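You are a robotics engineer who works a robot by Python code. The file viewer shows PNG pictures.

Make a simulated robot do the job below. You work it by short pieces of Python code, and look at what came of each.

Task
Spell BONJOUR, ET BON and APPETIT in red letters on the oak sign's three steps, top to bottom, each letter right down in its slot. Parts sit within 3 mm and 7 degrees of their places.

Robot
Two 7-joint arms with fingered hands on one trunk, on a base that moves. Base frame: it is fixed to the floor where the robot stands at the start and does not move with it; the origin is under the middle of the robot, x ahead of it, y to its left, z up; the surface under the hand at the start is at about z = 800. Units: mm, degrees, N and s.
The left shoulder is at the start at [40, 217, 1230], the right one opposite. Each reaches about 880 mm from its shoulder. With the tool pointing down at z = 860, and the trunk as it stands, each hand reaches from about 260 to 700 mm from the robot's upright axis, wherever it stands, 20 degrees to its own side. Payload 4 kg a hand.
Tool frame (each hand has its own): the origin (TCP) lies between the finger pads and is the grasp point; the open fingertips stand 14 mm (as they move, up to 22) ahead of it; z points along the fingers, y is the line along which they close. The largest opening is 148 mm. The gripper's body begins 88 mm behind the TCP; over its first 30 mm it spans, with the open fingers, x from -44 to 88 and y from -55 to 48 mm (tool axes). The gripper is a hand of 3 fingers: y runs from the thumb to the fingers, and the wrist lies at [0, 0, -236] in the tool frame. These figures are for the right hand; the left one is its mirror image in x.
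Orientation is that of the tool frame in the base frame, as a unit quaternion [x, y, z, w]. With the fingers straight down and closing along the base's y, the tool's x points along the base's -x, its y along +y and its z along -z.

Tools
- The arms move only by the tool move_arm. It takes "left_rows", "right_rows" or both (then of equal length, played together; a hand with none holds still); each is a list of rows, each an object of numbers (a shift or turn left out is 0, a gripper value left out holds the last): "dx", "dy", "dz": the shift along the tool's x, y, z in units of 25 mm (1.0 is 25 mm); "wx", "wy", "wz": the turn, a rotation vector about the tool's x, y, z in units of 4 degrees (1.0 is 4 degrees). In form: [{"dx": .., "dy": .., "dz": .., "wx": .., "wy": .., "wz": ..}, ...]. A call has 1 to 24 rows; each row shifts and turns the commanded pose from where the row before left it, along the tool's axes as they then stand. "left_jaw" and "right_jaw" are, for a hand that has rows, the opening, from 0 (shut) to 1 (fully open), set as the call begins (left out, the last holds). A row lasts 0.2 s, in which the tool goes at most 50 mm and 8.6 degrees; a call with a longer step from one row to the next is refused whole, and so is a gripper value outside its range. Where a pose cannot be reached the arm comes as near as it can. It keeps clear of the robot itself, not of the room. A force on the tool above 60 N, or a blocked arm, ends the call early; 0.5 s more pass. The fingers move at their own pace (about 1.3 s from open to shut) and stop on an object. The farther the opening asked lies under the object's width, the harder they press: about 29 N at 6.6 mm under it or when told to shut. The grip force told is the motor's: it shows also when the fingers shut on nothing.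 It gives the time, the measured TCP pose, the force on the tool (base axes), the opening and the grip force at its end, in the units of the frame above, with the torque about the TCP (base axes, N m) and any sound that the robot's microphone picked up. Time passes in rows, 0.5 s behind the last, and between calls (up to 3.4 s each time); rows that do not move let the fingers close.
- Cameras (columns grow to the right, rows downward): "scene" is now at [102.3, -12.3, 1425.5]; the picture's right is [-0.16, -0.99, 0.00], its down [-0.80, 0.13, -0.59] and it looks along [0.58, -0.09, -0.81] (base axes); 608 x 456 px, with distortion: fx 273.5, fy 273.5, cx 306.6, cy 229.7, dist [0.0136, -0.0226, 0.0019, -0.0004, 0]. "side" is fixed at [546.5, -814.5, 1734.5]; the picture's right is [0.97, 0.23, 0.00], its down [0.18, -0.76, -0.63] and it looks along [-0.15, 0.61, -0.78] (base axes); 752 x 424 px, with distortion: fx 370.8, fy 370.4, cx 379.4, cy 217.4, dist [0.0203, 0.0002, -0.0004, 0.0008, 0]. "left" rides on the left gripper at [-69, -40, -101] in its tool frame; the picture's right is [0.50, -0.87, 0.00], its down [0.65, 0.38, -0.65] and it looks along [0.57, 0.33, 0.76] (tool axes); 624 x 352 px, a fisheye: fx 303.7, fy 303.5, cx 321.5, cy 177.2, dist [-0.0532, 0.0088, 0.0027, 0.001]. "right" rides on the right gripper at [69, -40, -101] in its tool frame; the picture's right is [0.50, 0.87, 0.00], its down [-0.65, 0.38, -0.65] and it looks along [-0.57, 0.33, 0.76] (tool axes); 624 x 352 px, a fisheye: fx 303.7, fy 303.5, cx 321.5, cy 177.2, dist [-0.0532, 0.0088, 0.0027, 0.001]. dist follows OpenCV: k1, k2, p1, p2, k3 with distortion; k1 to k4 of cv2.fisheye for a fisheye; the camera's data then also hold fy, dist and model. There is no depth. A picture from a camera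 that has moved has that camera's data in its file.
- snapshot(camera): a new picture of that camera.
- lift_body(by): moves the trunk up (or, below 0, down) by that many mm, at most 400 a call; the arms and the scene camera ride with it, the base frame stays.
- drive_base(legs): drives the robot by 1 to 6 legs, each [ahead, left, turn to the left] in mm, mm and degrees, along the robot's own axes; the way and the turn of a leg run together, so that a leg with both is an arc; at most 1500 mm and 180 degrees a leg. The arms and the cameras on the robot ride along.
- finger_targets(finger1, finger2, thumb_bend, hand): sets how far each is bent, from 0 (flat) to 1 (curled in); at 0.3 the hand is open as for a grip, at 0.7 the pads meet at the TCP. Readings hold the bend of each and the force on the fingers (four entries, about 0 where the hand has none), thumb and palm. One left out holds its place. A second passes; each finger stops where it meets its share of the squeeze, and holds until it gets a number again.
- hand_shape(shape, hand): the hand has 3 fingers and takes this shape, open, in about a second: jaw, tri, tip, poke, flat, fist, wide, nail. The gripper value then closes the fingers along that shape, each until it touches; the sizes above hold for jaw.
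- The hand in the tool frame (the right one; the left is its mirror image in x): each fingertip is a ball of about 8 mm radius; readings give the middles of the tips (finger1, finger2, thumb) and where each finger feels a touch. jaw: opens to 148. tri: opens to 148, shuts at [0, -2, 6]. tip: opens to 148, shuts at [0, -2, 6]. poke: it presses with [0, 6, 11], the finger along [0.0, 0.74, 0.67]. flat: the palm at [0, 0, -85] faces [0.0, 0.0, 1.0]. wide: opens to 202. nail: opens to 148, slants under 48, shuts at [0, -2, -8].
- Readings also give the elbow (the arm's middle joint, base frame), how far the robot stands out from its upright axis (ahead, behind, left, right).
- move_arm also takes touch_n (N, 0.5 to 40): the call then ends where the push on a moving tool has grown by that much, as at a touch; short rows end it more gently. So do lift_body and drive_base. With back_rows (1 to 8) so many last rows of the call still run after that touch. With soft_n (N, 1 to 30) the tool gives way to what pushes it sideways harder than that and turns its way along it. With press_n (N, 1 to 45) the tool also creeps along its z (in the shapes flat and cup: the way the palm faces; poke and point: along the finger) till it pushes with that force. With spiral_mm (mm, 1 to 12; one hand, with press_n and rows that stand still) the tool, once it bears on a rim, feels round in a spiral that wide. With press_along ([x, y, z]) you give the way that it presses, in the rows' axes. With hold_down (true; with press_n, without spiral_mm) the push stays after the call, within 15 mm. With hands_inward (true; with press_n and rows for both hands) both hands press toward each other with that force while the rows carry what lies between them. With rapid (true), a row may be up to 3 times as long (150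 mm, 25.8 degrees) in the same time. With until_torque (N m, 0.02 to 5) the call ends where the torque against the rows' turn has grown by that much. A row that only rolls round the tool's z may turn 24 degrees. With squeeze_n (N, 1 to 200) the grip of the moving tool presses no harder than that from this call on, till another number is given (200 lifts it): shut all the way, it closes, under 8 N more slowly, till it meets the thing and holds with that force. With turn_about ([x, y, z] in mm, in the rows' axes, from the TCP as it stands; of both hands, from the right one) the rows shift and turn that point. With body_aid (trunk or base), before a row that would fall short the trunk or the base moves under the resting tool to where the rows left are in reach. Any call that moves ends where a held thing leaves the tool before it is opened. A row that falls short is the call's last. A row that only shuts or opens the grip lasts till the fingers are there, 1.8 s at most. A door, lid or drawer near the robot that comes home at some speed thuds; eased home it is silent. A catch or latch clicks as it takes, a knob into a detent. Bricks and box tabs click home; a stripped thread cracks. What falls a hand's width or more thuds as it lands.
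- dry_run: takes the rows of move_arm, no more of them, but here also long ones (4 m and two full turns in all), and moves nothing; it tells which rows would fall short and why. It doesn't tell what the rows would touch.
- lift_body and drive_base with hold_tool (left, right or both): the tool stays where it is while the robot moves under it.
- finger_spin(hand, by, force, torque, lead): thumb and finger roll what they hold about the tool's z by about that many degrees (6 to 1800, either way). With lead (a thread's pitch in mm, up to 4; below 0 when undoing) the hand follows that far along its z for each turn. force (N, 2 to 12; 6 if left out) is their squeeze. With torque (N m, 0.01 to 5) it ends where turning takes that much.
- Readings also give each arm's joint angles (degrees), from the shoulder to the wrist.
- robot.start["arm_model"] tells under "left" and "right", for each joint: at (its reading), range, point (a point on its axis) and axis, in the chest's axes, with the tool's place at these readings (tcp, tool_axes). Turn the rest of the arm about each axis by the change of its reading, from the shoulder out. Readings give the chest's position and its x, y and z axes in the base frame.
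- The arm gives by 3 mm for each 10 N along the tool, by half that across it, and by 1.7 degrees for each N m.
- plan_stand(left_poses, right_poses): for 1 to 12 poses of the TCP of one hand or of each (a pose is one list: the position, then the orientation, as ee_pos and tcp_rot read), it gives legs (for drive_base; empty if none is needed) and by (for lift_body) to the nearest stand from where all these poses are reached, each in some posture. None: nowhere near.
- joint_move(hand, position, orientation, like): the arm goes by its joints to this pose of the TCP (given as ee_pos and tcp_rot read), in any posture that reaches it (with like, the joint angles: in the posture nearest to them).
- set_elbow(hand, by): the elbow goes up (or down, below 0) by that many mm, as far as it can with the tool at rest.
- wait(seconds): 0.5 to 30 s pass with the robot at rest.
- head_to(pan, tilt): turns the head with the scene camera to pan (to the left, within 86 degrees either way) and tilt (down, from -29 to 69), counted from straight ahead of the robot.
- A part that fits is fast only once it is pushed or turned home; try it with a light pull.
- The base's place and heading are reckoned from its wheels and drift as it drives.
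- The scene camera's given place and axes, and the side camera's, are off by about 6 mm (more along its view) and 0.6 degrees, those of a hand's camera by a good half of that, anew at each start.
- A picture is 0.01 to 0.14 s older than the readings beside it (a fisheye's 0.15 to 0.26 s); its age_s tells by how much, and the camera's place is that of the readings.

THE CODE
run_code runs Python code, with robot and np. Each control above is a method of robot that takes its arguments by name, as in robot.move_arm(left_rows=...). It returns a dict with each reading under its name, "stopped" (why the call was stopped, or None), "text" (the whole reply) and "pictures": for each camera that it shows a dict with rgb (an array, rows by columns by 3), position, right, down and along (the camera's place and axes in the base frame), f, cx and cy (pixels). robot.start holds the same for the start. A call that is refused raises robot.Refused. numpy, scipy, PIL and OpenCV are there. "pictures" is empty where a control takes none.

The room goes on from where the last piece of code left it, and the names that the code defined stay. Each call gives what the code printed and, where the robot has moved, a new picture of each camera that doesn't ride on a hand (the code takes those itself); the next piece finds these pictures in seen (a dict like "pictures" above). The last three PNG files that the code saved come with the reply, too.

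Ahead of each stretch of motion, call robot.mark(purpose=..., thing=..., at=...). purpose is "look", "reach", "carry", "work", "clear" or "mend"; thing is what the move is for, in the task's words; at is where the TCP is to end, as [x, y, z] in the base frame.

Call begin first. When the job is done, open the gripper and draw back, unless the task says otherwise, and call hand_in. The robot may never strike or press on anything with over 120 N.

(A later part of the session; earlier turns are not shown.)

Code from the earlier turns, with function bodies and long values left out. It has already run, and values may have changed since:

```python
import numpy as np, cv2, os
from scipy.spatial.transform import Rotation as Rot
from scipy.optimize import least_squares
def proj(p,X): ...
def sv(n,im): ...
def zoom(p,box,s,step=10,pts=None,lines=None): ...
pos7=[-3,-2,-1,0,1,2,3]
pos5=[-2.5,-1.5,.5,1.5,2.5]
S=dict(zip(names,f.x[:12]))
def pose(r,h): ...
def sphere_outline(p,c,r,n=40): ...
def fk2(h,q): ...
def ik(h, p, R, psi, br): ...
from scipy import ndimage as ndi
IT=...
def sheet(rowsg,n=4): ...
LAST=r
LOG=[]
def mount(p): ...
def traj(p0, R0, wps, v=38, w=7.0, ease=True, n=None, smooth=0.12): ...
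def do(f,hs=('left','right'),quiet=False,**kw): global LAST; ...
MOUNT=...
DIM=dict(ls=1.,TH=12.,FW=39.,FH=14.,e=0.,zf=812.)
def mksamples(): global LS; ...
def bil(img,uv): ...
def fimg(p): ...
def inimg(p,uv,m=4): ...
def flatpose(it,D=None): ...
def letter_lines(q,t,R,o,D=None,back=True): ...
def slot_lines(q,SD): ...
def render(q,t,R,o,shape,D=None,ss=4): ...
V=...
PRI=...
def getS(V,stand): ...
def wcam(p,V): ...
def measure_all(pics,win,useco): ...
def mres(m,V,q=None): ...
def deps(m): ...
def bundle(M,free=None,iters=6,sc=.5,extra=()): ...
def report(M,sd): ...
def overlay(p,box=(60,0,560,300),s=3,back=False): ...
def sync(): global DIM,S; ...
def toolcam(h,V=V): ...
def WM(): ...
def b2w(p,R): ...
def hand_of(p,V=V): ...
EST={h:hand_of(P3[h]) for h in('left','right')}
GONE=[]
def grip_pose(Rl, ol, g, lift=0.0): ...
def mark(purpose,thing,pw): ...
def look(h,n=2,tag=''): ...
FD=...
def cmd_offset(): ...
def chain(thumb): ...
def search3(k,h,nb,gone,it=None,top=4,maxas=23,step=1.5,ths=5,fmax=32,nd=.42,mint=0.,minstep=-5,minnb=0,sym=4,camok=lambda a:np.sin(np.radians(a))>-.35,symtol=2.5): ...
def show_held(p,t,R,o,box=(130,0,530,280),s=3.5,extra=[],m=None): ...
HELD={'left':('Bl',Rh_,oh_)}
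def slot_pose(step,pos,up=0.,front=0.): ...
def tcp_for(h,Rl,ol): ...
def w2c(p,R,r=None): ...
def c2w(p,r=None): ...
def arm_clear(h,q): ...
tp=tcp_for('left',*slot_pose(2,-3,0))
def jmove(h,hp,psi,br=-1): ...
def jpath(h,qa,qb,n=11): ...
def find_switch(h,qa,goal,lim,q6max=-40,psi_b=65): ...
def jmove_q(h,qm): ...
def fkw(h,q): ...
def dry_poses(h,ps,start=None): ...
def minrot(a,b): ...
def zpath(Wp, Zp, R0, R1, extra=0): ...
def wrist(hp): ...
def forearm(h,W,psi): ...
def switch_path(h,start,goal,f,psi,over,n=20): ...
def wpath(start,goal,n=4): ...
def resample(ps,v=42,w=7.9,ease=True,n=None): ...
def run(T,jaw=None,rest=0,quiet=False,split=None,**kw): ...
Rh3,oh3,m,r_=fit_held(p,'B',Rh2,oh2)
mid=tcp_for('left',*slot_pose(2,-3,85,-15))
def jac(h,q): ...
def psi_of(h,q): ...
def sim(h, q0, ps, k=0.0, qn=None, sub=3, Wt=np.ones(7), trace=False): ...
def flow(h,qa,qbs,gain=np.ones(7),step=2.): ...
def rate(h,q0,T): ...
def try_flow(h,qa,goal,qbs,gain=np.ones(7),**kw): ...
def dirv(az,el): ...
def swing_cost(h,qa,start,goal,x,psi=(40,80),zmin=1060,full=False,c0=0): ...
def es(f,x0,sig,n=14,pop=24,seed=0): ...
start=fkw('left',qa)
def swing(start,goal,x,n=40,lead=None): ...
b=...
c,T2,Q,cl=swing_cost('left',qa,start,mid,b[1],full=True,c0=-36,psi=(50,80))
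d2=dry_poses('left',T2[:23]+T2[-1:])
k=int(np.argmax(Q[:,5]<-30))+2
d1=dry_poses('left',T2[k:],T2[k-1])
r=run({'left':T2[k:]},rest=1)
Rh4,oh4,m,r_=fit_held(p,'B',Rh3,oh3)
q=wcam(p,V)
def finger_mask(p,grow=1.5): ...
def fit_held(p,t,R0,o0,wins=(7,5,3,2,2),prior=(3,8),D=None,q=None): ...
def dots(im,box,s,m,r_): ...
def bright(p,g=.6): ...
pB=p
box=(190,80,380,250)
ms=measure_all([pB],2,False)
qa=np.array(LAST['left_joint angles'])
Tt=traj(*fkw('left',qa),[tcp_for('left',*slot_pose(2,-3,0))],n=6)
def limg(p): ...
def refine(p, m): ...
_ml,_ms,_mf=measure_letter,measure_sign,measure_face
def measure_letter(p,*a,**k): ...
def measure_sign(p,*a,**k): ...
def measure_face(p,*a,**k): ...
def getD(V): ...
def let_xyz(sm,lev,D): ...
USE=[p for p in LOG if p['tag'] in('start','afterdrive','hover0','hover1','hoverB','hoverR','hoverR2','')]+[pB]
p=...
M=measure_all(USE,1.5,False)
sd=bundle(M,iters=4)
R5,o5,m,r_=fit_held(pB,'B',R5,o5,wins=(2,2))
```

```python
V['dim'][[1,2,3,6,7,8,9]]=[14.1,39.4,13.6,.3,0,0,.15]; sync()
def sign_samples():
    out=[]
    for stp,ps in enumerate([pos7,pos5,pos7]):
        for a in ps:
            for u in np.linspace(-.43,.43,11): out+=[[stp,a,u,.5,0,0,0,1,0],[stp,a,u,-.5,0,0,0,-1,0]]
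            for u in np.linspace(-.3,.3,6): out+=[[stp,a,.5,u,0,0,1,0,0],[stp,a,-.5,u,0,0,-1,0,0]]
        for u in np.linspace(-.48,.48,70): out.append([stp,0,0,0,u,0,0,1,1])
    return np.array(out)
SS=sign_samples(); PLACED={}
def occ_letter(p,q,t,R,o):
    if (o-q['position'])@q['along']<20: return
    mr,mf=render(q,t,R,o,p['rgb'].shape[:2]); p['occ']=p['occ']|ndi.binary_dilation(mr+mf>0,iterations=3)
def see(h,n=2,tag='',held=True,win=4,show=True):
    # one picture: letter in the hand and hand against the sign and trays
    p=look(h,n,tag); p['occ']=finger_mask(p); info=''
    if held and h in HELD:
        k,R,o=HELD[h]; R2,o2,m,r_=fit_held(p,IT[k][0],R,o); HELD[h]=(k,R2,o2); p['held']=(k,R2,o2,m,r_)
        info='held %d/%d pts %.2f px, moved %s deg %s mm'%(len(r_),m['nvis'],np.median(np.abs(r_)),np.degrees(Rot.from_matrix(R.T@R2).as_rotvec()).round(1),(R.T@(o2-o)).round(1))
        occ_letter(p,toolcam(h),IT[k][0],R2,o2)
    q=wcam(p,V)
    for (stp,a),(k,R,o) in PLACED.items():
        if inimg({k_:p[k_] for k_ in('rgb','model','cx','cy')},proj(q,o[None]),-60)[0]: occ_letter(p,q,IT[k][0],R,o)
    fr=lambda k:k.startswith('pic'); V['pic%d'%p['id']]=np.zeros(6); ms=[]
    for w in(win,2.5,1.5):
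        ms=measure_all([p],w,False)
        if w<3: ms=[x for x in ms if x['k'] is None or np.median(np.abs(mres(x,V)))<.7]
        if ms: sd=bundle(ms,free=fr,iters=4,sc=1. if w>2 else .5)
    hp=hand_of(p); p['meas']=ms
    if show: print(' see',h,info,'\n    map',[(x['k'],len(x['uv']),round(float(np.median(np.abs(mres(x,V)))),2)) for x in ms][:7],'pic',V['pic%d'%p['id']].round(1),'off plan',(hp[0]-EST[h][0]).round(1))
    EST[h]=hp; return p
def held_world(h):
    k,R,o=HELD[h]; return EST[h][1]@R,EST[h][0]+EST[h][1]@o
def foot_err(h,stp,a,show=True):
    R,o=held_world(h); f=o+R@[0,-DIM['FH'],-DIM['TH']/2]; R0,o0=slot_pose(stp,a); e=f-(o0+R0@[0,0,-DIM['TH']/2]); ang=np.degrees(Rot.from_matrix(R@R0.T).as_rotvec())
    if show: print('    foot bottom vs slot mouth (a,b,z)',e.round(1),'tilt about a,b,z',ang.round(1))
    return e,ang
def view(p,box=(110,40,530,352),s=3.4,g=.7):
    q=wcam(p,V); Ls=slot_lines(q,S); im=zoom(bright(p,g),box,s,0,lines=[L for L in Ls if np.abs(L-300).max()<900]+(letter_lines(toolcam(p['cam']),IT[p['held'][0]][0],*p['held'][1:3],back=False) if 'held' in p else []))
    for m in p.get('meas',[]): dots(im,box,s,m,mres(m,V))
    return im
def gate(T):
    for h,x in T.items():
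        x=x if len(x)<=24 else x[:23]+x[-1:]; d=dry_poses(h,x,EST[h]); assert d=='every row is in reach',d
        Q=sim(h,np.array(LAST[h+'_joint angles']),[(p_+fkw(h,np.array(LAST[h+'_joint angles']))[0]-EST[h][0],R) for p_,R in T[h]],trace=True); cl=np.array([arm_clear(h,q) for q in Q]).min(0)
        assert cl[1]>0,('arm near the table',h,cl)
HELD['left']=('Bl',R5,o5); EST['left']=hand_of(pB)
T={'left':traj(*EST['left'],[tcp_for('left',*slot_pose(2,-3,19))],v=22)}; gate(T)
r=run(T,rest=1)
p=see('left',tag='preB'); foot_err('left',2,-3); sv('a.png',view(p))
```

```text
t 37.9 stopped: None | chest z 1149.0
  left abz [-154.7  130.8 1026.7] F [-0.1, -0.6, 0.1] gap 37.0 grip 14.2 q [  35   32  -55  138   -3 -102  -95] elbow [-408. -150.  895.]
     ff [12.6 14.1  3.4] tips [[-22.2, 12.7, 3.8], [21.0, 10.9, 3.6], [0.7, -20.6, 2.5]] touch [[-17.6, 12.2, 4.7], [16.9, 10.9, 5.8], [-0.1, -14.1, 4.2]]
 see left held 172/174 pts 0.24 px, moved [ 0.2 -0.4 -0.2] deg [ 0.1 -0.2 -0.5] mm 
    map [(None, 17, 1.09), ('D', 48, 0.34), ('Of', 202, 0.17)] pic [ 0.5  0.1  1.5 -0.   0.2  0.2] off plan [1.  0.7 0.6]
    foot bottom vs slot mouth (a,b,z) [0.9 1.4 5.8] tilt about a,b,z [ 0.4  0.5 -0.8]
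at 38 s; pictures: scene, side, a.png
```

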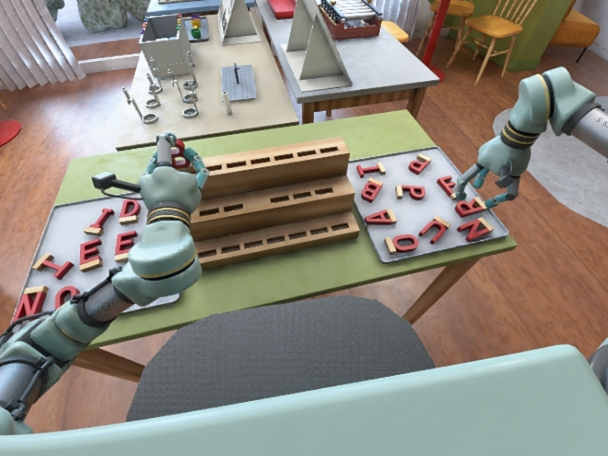

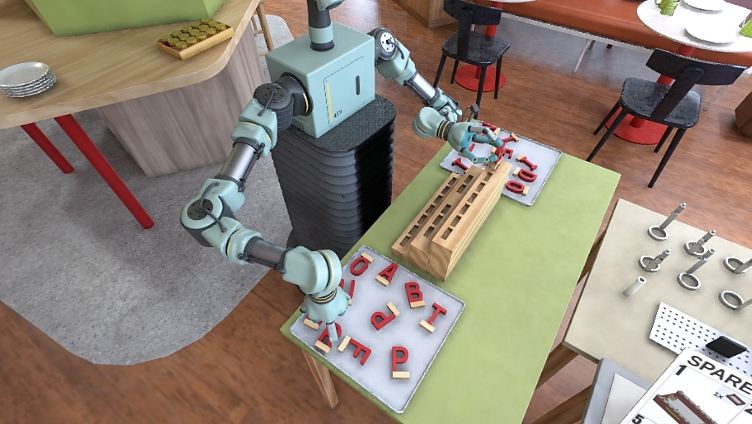

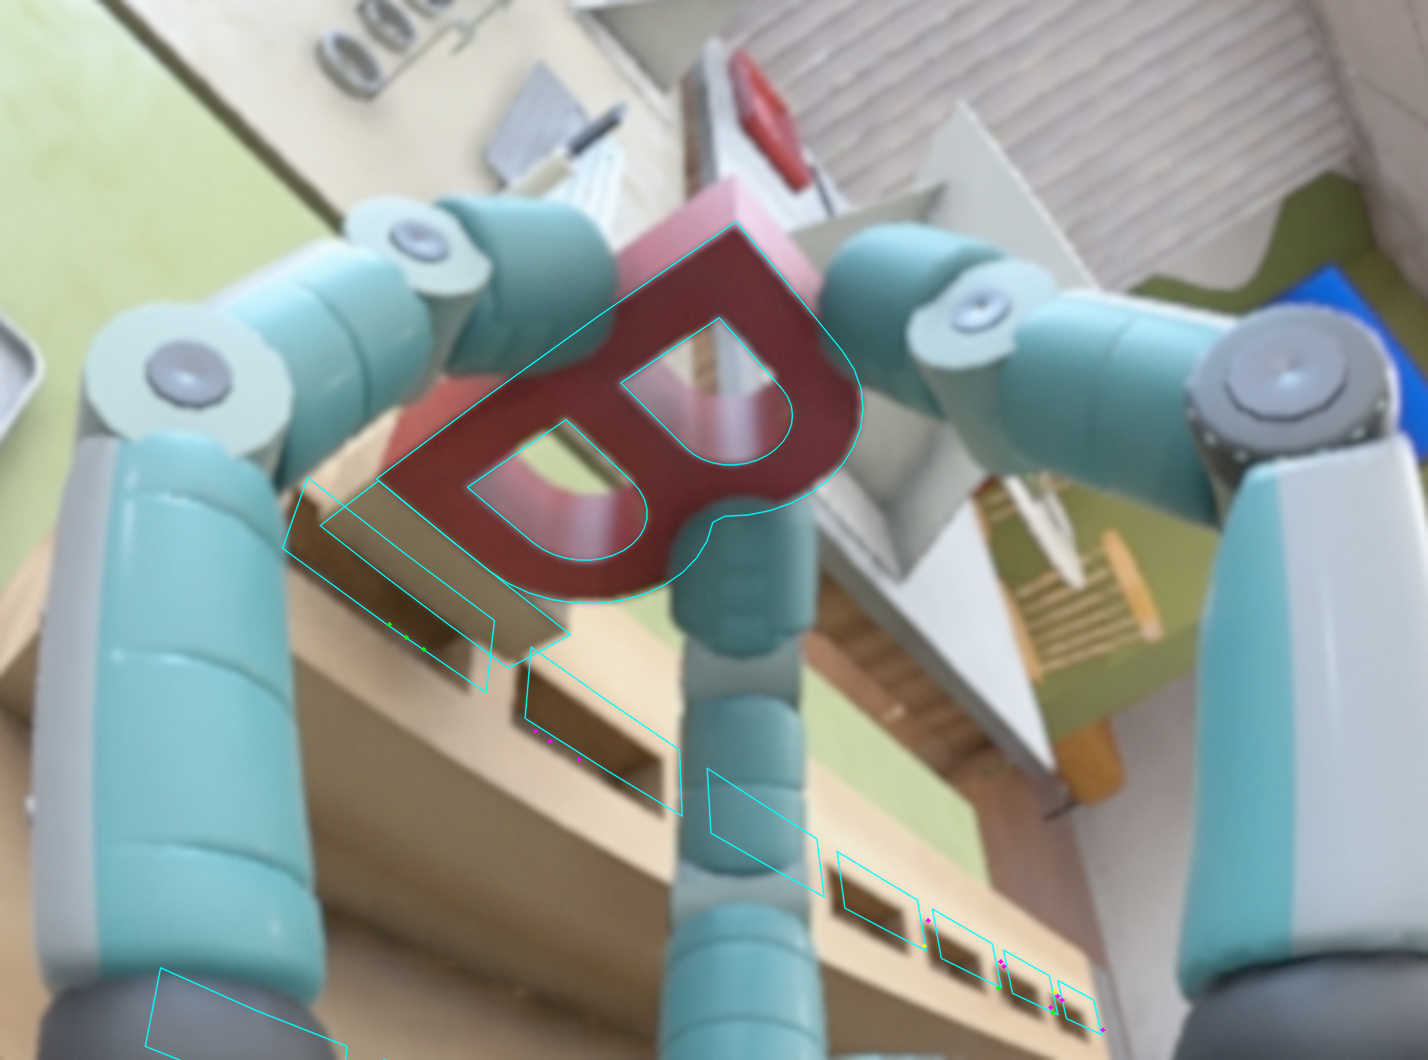

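```python
def fit_sign(p,wins=(8,5,3,2,1.5),show=True):
    fr=lambda k:k.startswith('pic'); V['pic%d'%p['id']]=np.zeros(6)
    for w in wins:
        m=measure_sign(p,wcam(p,V),getS(V,p['stand']),w); m.update(p=p,k=None); sd=bundle([m],free=fr,iters=4,sc=2. if w>3 else .6)
        if show: print(w,len(m['uv']),np.median(np.abs(mres(m,V))).round(2),V['pic%d'%p['id']])
    p['meas']=[m]; return sd
pPre=p; print(fit_sign(p)); EST['left']=hand_of(p); foot_err('left',2,-3)
sv('a.png',view(p)); sv('b.png',overlay(p,(0,0,624,352),2.5))
print(np.degrees(Rot.from_matrix(EST['left'][1]@b2w(*pose(LAST,'left'))[1].T).as_rotvec()),EST['left'][0]-b2w(*pose(LAST,'left'))[0],mount(p)[0],MOUNT['left'][0])
```

```text
8 202 0.12 [ 2.81 -0.57  0.83  0.33  0.18 -0.29]
5 192 0.1 [ 2.91 -0.39  1.15  0.34  0.16 -0.31]
3 194 0.11 [ 2.76 -0.42  1.2   0.34  0.19 -0.3 ]
2 194 0.11 [ 2.76 -0.42  1.2   0.34  0.19 -0.3 ]
1.5 194 0.11 [ 2.76 -0.42  1.2   0.34  0.19 -0.3 ]
{'pic23': array([0.3 , 0.26, 0.4 , 0.06, 0.08, 0.06])}
    foot bottom vs slot mouth (a,b,z) [1.6 1.9 8.4] tilt about a,b,z [ 0.3  0.  -0.3]
[ 0.18 -0.35  0.28] [ 1.51 -0.25  2.37] [ -68.52  -39.05 -102.34] [-68.03 -39.59 -98.8 ]
at 38 s; pictures: a.png, b.png
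```

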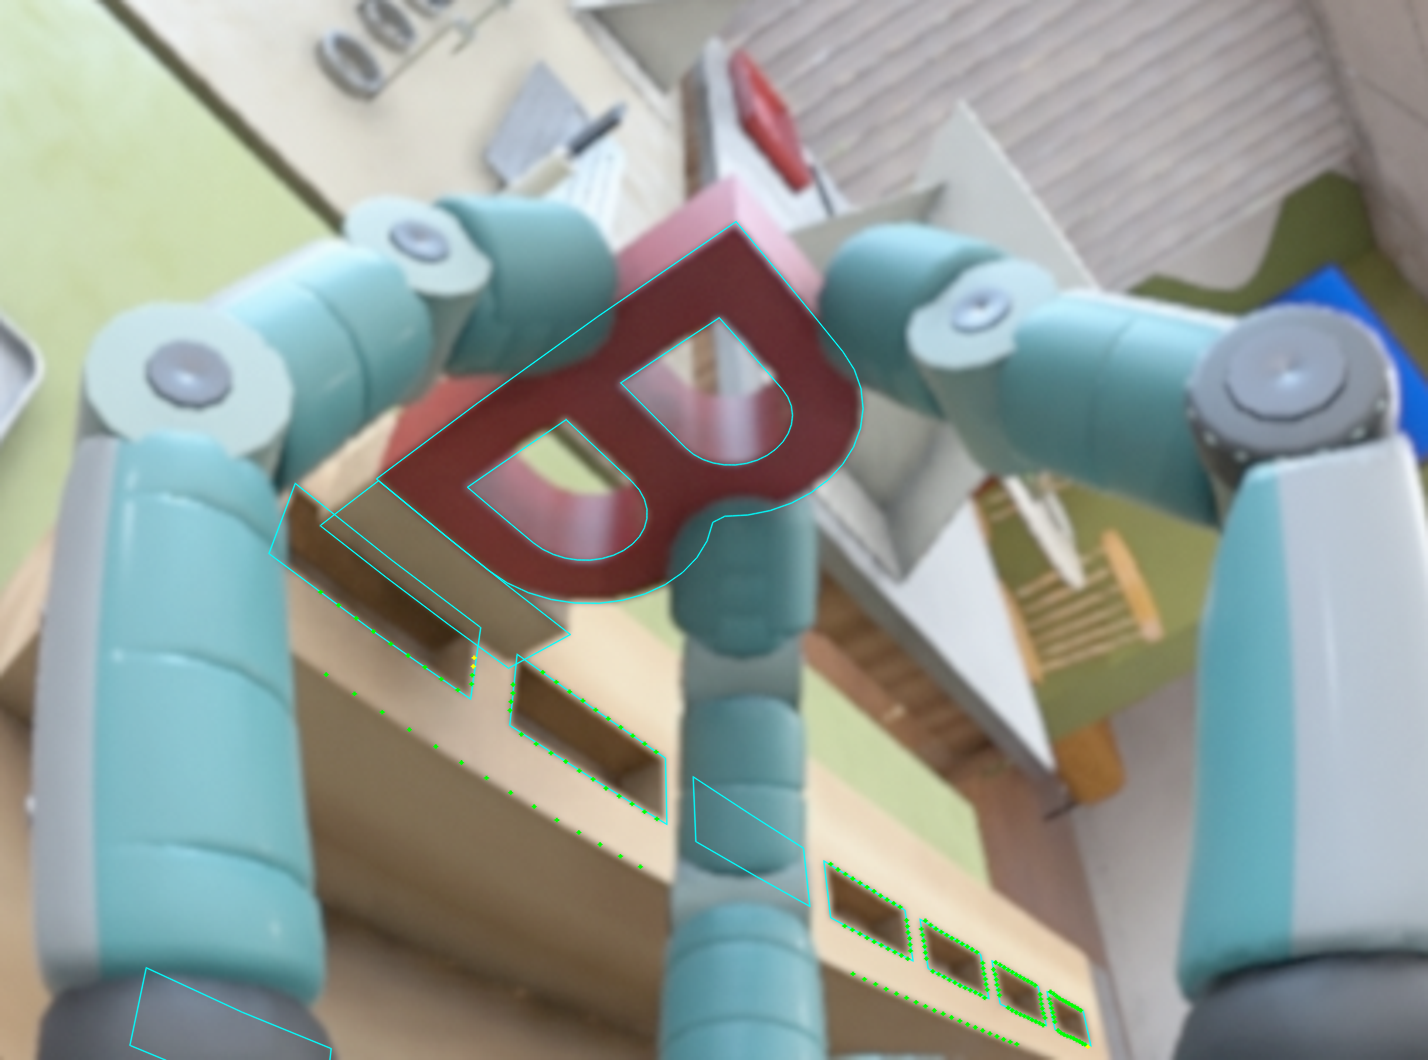

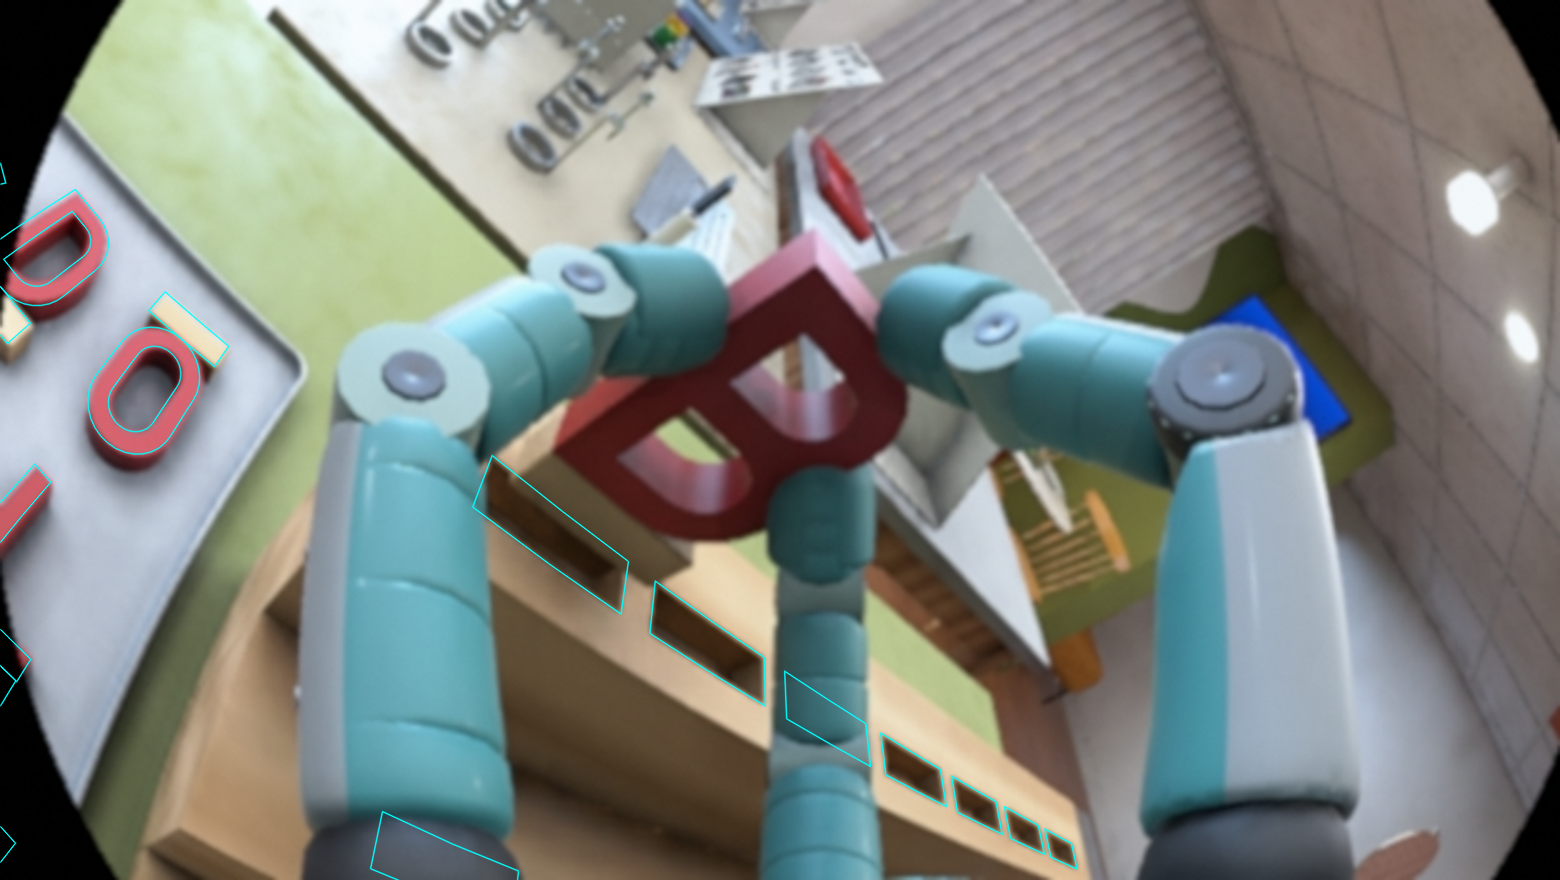

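```python
def bundle(M,free=None,iters=6,sc=.5,extra=()):
    for m in M:
        p=m['p']; k='pic%d'%p['id']
        if k not in V: V[k]=np.zeros(6)
        PRI[k]=(np.zeros(6),p.get('pri') or {'side':[.01]*3+[.001]*3,'scene':[.8]*3+[.12]*3}.get(p['cam'],[.9]*3+[.15]*3))
    keys=sorted({d for m in M for d in deps(m)}|{d for f,ds in extra for d in ds}); keys=[k for k in keys if free is None or free(k)]
    ix={};n=0
    for k in keys: ix[k]=np.arange(n,n+len(V[k])); n+=len(V[k])
    for it in range(iters):
        H=np.eye(n)*1e-6; g=np.zeros(n)
        for m in M:
            ds=[d for d in deps(m) if d in ix]
            if not ds: continue
            r0=mres(m,V); J=[]
            for d in ds:
                for i in range(len(V[d])):
                    V[d][i]+=1e-3; J.append((mres(m,V)-r0)/1e-3); V[d][i]-=1e-3
            J=np.array(J).T; I_=np.concatenate([ix[d] for d in ds])
            w=1/(1+(r0/(sc*max(1,3-it)))**2)/(.35**2)*min(.4,40/len(r0)*(1 if m['k'] else 3))*m.get('w',1)
            H[np.ix_(I_,I_)]+=J.T@(J*w[:,None]); g[I_]+=J.T@(w*r0)
        for k in keys:
            if k in PRI: w=1/np.array(PRI[k][1],float)**2; H[ix[k],ix[k]]+=w; g[ix[k]]+=w*(V[k]-PRI[k][0])
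        dx=-np.linalg.solve(H,g)
        for k in keys: V[k]+=dx[ix[k]]
    sd=np.sqrt(np.diag(np.linalg.inv(H))); return {k:sd[ix[k]] for k in keys}
def see_sign(h,n=2,tag='',held=True,show=True):
    p=look(h,n,tag); p['occ']=finger_mask(p); p['pri']=[1.5]*3+[.25]*3; info=''
    if held and h in HELD:
        k,R,o=HELD[h]; R2,o2,m,r_=fit_held(p,IT[k][0],R,o); HELD[h]=(k,R2,o2); p['held']=(k,R2,o2,m,r_)
        info='held %d/%d pts %.2f px, moved %s deg %s mm'%(len(r_),m['nvis'],np.median(np.abs(r_)),np.degrees(Rot.from_matrix(R.T@R2).as_rotvec()).round(1),(R.T@(o2-o)).round(1))
        occ_letter(p,toolcam(h),IT[k][0],R2,o2)
    q=wcam(p,V)
    for (stp,a),(k,R,o) in PLACED.items(): occ_letter(p,q,IT[k][0],R,o)
    sd=fit_sign(p,show=False); m=p['meas'][0]; hp=hand_of(p)
    if show: print(' see',h,info,'| sign',len(m['uv']),'pts',np.median(np.abs(mres(m,V))).round(2),'px pic',V['pic%d'%p['id']].round(1),'sd',list(sd.values())[0][:3].round(1),'off plan',(hp[0]-EST[h][0]).round(1))
    EST[h]=hp; return p
pPre['pri']=[1.5]*3+[.25]*3; fit_sign(pPre,show=False); EST['left']=hand_of(pPre); foot_err('left',2,-3)
T={'left':traj(*EST['left'],[tcp_for('left',*slot_pose(2,-3,18))],n=2)}
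r=run(T,rest=2)
p=see_sign('left',tag='preB2'); foot_err('left',2,-3); sv('a.png',view(p))
print(EST['left'][0]-b2w(*pose(LAST,'left'))[0],cmd_offset())
```

```text
foot bottom vs slot mouth (a,b,z) [1.8 1.8 8.5] tilt about a,b,z [ 0.2  0.1 -0.2]
t 38.7 stopped: None | chest z 1149.0
  left abz [-158.3  129.9 1022.6] F [-0.24, 0.03, 0.45] gap 37.2 grip 14.3 q [  34   33  -55  138   -3 -101  -94] elbow [-408. -157.  894.]
     ff [12.5 14.2  3.4] tips [[-22.2, 12.7, 3.8], [21.0, 10.9, 3.6], [0.7, -20.6, 2.5]] touch [[-18.5, 12.4, 4.3], [16.9, 10.3, 6.1], [0.1, -14.2, 3.3]]
 see left held 165/175 pts 0.31 px, moved [-0.   0.6  0. ] deg [-0.2  0.1  0.4] mm | sign 199 pts 0.08 px pic [ 0.8  2.7  2.2  0.1 -0.1  0.1] sd [0.4 0.4 0.5] off plan [-0.6 -0.6 -4.4]
    foot bottom vs slot mouth (a,b,z) [-1.  -1.   0.1] tilt about a,b,z [-0.   0.2  0. ]
[ 2.96 -1.54 -1.9 ] {'left': array([ 0.93,  0.32, -0.01]), 'right': array([ 0.67,  0.26, -0.87])}
at 39 s; pictures: scene, side, a.png
```

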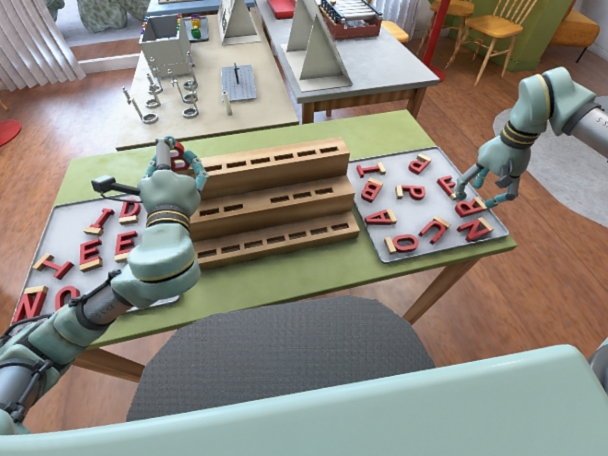

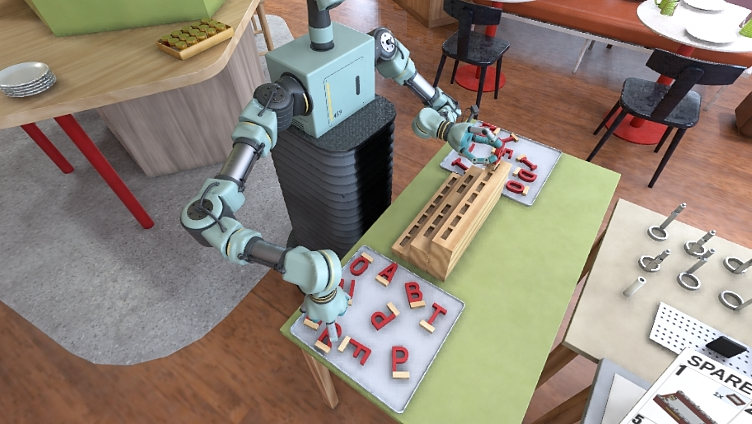

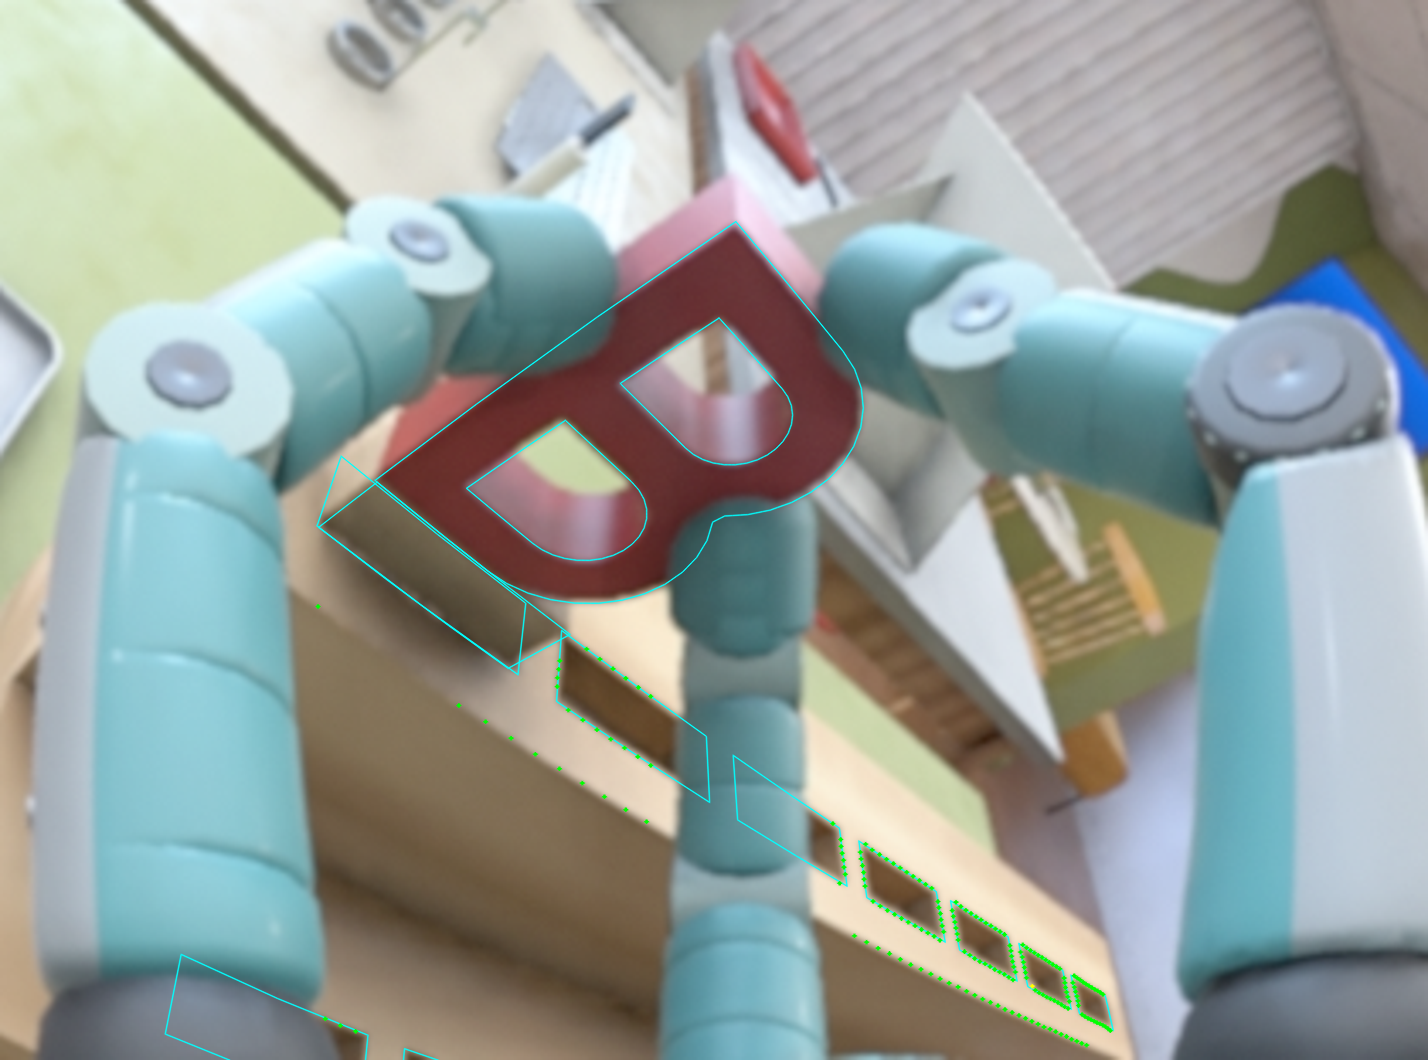

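```python
def slide(h,stp,a,ups,touch=3.,**kw):
    T={h:[tcp_for(h,*slot_pose(stp,a,u)) for u in ups]}
    return run(T,touch_n=touch,**kw)
mark('work','letter B',tcp_for('left',*slot_pose(2,-3,0))[0])
r=slide('left',2,-3,[14,13.8,12.5,11,8.5,5.5,3,1.5,.3,-.7,-1.7,-2.7])
r=do(robot.wait,hs=('left',),seconds=.5)
p=see_sign('left',tag='inB'); foot_err('left',2,-3); sv('a.png',view(p))
```

```text
t 41.7 stopped: stopped in row 12 (left hand): the force on the tool changed by as much as was asked; the commanded pose now lies on the row's line, as far along as the tool got | chest z 1149.0
  left abz [-156.8  130.9 1009.4] F [0.1, -0.6, 1.7] gap 37.6 grip 13.5 q [ 33  34 -56 136  -6 -99 -93] elbow [-414. -158.  895.]
     ff [12.1 14.2  3.9] tips [[-20.7, 11.5, 3.5], [21.5, 10.1, 3.9], [0.1, -20.8, 2.9]] touch [[-17.6, 11.2, 4.0], [18.3, 10.2, 6.0], [0.3, -14.4, 3.3]]
!! left stopped in row 12 (left hand): the force on the tool changed by as much as was asked; the commanded pose now lies on the row's line, as far along as the tool got off by [-2.27  1.61  5.11]
t 42.2 stopped: None | chest z 1149.0
  left abz [-156.9  130.7 1009.3] F [0.26, -1.27, 0.95] gap 36.6 grip 9.9 q [ 33  34 -56 136  -6 -99 -93] elbow [-414. -158.  895.]
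     ff [ 8.9 12.4  1. ] tips [[-20.7, 11.5, 3.5], [21.5, 10.1, 3.9], [0.5, -22.3, 5.1]] touch [[-17.5, 11.0, 4.0], [17.9, 10.6, 6.2], [0.2, -14.9, 5.4]]
 see left held 133/173 pts 0.26 px, moved [ 1.  -0.4 -0. ] deg [ 0.7  0.7 -0.9] mm | sign 200 pts 0.1 px pic [ 0.4  2.2  1.6  0.  -0.   0. ] sd [0.3 0.4 0.4] off plan [ 2.3 -1.6 -2.2]
    foot bottom vs slot mouth (a,b,z) [  0.7   1.2 -12.6] tilt about a,b,z [ 1.  -0.  -0.4]
at 42 s; pictures: scene, side, a.png
```

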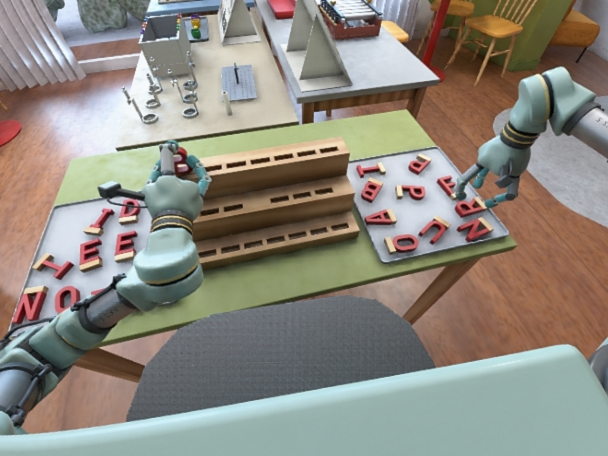

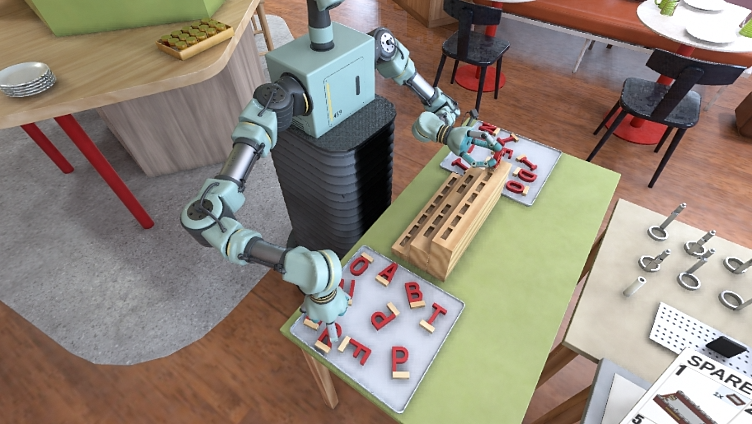

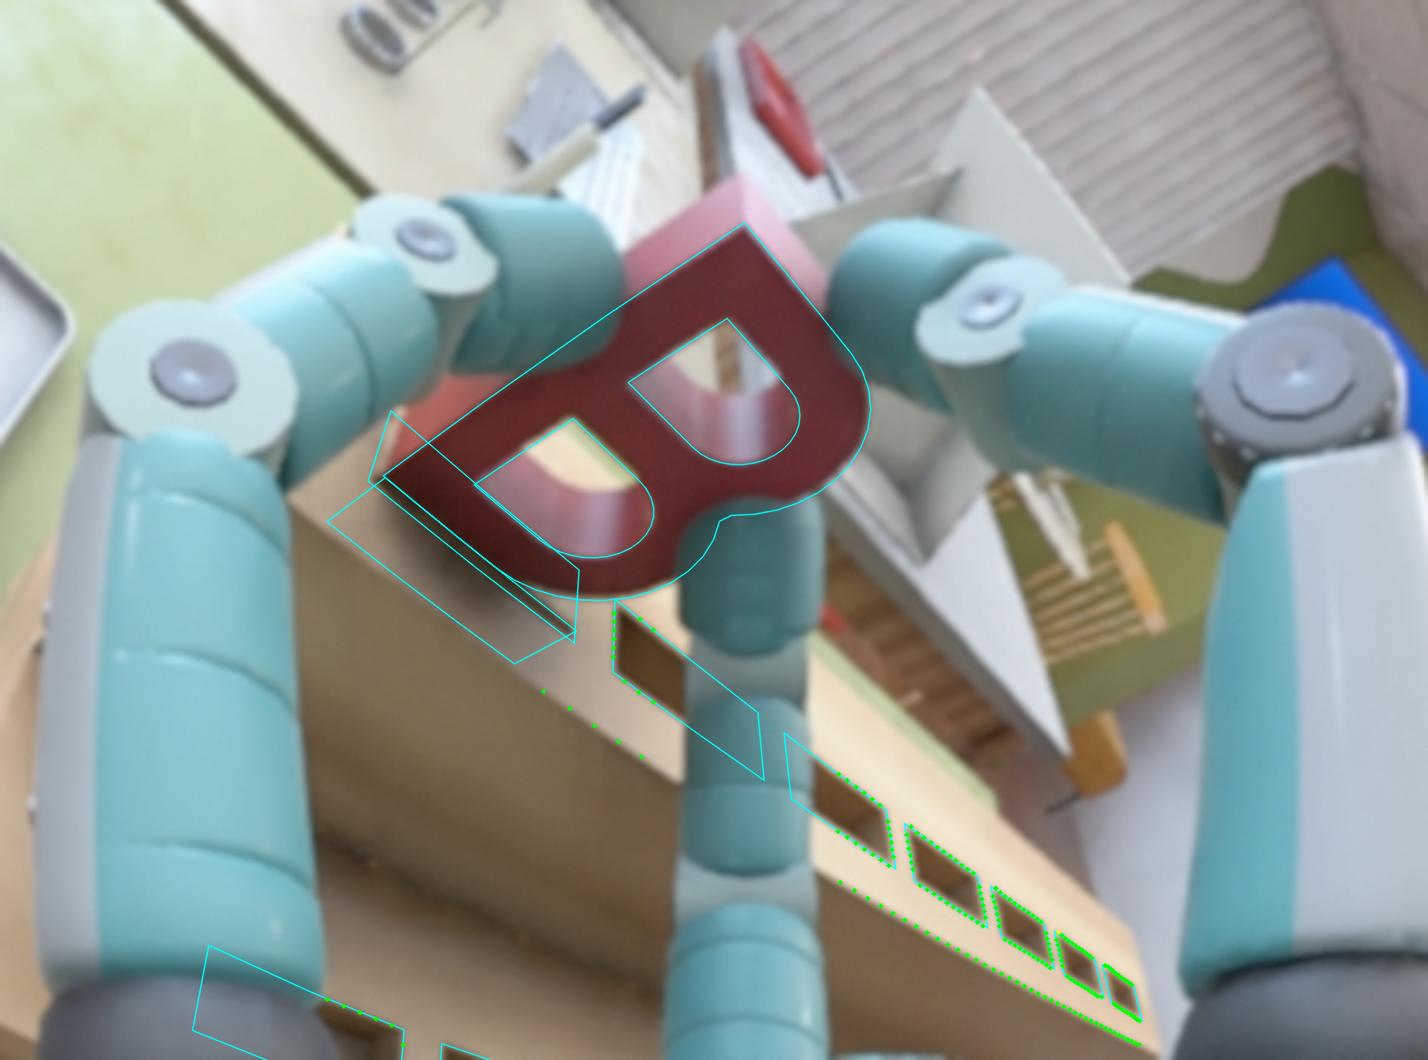

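```python
import inspect
gj=search3('J','left',('N',None),GONE,top=4)
gof=search3('Of','left',('B','N'),GONE,top=4)
gon=search3('On','left',('J','U'),GONE+['J'],top=4)
sv('a.png',sheet([gj,gof,gon]))
for g in gj+gof+gon: print(g['k'],g['c'],g['phi'],g['r'],round(g['cost'],1),round(g['clr'],1),round(g['stp'],1),round(g['sc'],1))
print(IT)
```

```text
J [19.5 43.5] 60.0 [17.2 16.4 17.2] -1.7 3.3 2.9 10.8
J [19.5 37.5] 300.0 [17.2 17.2 16.4] -1.7 3.3 2.6 10.8
J [19.5 46.5] 300.0 [17.2  17.03 16.4 ] 1.0 3.3 10.8 10.8
J [22.5 33. ] 300.0 [11.2 11.2 19.4] 2.6 3.3 3.3 10.8
Of [ 0. 57.] 30.0 [15.32 15.32 14.14] 16.5 1.8 14.2 6.0
Of [-3. 57.] 280.0 [14.46 15.1  15.05] 17.7 1.8 19.1 6.0
Of [-4.5 58.5] 45.0 [13.   13.31 16.24] 30.1 0.5 14.8 4.8
Of [ 3.  58.5] 140.0 [13.36 15.92 13.68] 35.6 0.8 14.4 0.2
On [ 0. 57.] 30.0 [15.32 15.32 14.14] 16.5 1.8 14.2 4.2
On [-3.  58.5] 280.0 [15.92 13.36 13.68] 32.5 1.7 19.2 0.1
On [ 3.  58.5] 140.0 [13.36 15.92 13.68] 35.6 0.8 14.4 0.2
On [ 4.5 58.5] 15.0 [13.31 12.98 16.24] 38.8 0.3 14.8 0.6
{'Tr': ('T', 331.5290946817647, 206.5931165364826, 87.32979993266147), 'Pf': ('P', 474.0319600314176, 212.2323825343279, 124.16135267664062), 'Br': ('B', 295.062737373541, 149.73644637652046, 135.48396582189972), 'P2': ('P', 354.93209527424625, 105.70482383683594, -108.47972529059709), 'F': ('F', 496.3930575578182, 65.78491115708336, 4.007872883259495), 'A': ('A', 286.5800369482191, 35.30871382140178, 87.73434080861601), 'R': ('R', 526.8198614379606, 17.690928928947436, 93.74865808468249), 'Or': ('O', 262.01476030890456, -44.841170610821514, -94.08847299359518), 'U': ('U', 400.27606003808125, -15.683304614708051, 119.48409532093567), 'Nr': ('N', 498.7698146319267, -45.68465929507602, 100.07971748314097), 'Nl': ('N', -517.1354830423329, 22.190704427089642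, 177.60997184300933), 'On': ('O', -435.5218896834313, -38.533630568695806, 14.40720843976296), 'J': ('J', -332.08289843900207, -18.389755807504187, 96.9673731445724), 'T1': ('T', -254.5983630424634, 32.35079109418892, 163.83383071806915), 'T2': ('T', -516.356778372349, 97.71323872700775, -122.78960946601181), 'E1': ('E', -412.55301282496237, 71.78206945240667, 10.468462173365216), 'E2': ('E', -339.6097686057362, 76.4838172717946, 2.6032514268429665), 'L': ('L', -271.20645070642945, 84.76939544298985, -4.900889376693976), 'Bl': ('B', -483.7807964464551, 180.83595011106735, 47.682845122877644), 'I': ('I', -422.7136291006266, 171.37998624017516, -22.8442302031621), 'D': ('D', -345.723677100927, 187.19437181503474, -2.4240305194362994), 'Of': ('O', -273.1340175763753, 233.90232228682598, 184.43151006459698)}
at 42 s; pictures: a.png
```

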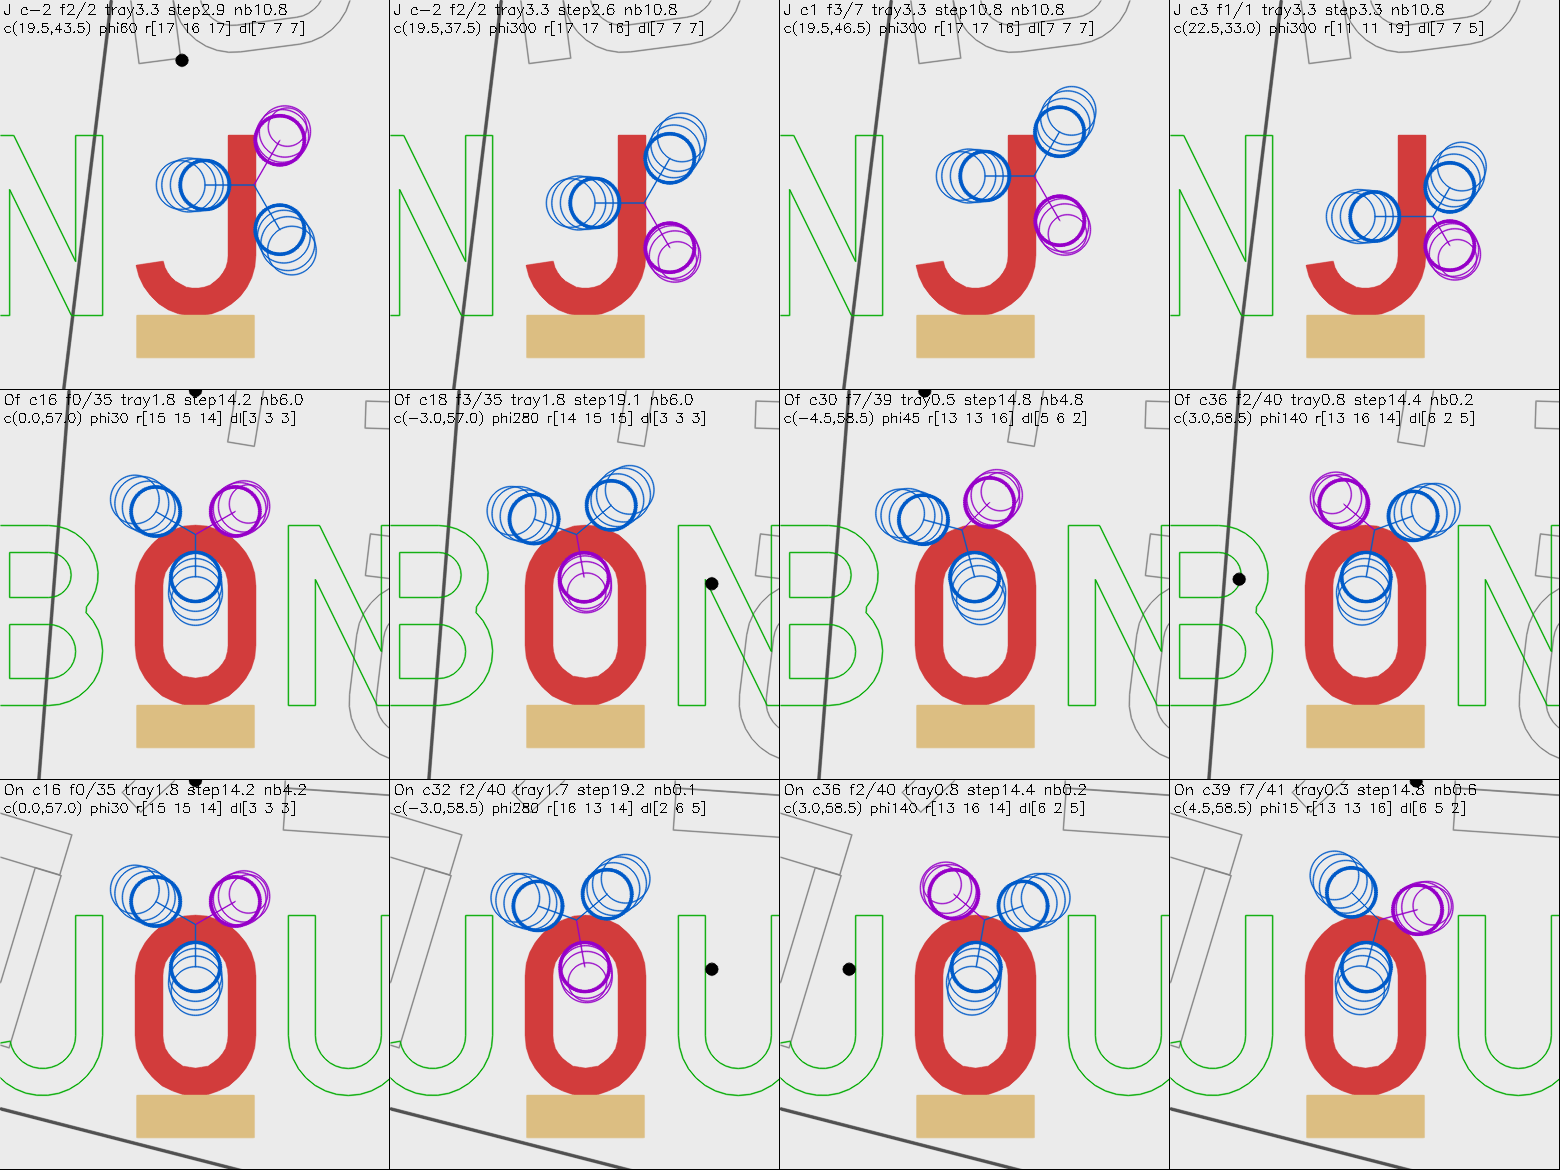

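```python
def pick_pose(k,g,lift=0.): return grip_pose(*flatpose(IT[k]),g,lift)
def place_pose(g,stp,a,up=0.): 
    Rl,ol=slot_pose(stp,a,up); return grip_pose(Rl,ol,g)
def kin(h,k,g,stp,a,psis=(40,70),br=-1):
    for nm,hp in(('pick',pick_pose(k,g)),('place',place_pose(g,stp,a))):
        for psi in psis:
            q=ik(h,*w2c(*hp),psi,br)
            print(' ',k,'phi',g['phi'],nm,'psi',psi,None if q is None else (q.round().astype(int),arm_clear(h,q)))
for phi in(60,180,300): kin('left','J',dict(c=(19.5,41),phi=phi,r=17),2,0)
for phi in(30,150,270): kin('left','Of',dict(c=(0,57),phi=phi,r=15),2,-2)
for phi in(30,150,270): kin('left','On',dict(c=(0,57),phi=phi,r=15),2,1)
```

```text
J phi 60 pick psi 40 None
  J phi 60 pick psi 70 (array([  31,   61,  -31,  118,  116, -129,  -21]), (163, 49))
  J phi 60 place psi 40 (array([  39,    4,  -65,  116,  -10, -110, -116]), (1, 0))
  J phi 60 place psi 70 (array([  61,   10,  -88,  116,   22, -138,  -77]), (34, 35))
  J phi 180 pick psi 40 None
  J phi 180 pick psi 70 (array([  31,   61,  -31,  118,  116, -129,   99]), (163, 49))
  J phi 180 place psi 40 (array([  39,    4,  -65,  116,  -10, -110,    4]), (1, 0))
  J phi 180 place psi 70 (array([  61,   10,  -88,  116,   22, -138,   43]), (34, 35))
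  J phi 300 pick psi 40 None
  J phi 300 pick psi 70 (array([  31,   61,  -31,  118,  116, -129, -141]), (163, 49))
  J phi 300 place psi 40 (array([  39,    4,  -65,  116,  -10, -110,  124]), (1, 0))
  J phi 300 place psi 70 (array([  61,   10,  -88,  116,   22, -138,  163]), (34, 35))
  Of phi 30 pick psi 40 (array([  52,   26,  -31,   76,  104, -149,   32]), (80, 20))
  Of phi 30 pick psi 70 (array([  66,   37,  -63,   76,  108, -118,   23]), (117, 20))
  Of phi 30 place psi 40 (array([  32,   19,  -51,  132,   -6, -103, -157]), (35, 2))
  Of phi 30 place psi 70 (array([  55,   29,  -80,  132,   14, -127, -119]), (36, 35))
  Of phi 150 pick psi 40 (array([  52,   26,  -31,   76,  104, -149,  152]), (80, 20))
  Of phi 150 pick psi 70 (array([  66,   37,  -63,   76,  108, -118,  143]), (117, 20))
  Of phi 150 place psi 40 (array([  32,   19,  -51,  132,   -6, -103,  -37]), (35, 2))
  Of phi 150 place psi 70 (array([  55,   29,  -80,  132,   14, -127,    1]), (36, 35))
  Of phi 270 pick psi 40 (array([  52,   26,  -31,   76,  104, -149,  -88]), (80, 20))
  Of phi 270 pick psi 70 (array([  66,   37,  -63,   76,  108, -118,  -97]), (117, 20))
  Of phi 270 place psi 40 (array([  32,   19,  -51,  132,   -6, -103,   83]), (35, 2))
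  Of phi 270 place psi 70 (array([  55,   29,  -80,  132,   14, -127,  121]), (36, 35))
  On phi 30 pick psi 40 None
  On phi 30 pick psi 70 (array([  25,   64,  -22,  107,  114, -126, -151]), (169, 49))
  On phi 30 place psi 40 (array([  42,    0,  -66,  112,   -8, -113, -145]), (-13, 10))
  On phi 30 place psi 70 (array([  63,    4,  -88,  112,   26, -141, -106]), (26, 35))
  On phi 150 pick psi 40 None
  On phi 150 pick psi 70 (array([  25,   64,  -22,  107,  114, -126,  -31]), (169, 49))
  On phi 150 place psi 40 (array([  42,    0,  -66,  112,   -8, -113,  -25]), (-13, 10))
  On phi 150 place psi 70 (array([  63,    4,  -88,  112,   26, -141,   14]), (26, 35))
  On phi 270 pick psi 40 None
  On phi 270 pick psi 70 (array([  25,   64,  -22,  107,  114, -126,   89]), (169, 49))
  On phi 270 place psi 40 (array([  42,    0,  -66,  112,   -8, -113,   95]), (-13, 10))
  On phi 270 place psi 70 (array([  63,    4,  -88,  112,   26, -141,  134]), (26, 35))
at 42 s; pictures: none, as the robot has not moved
```

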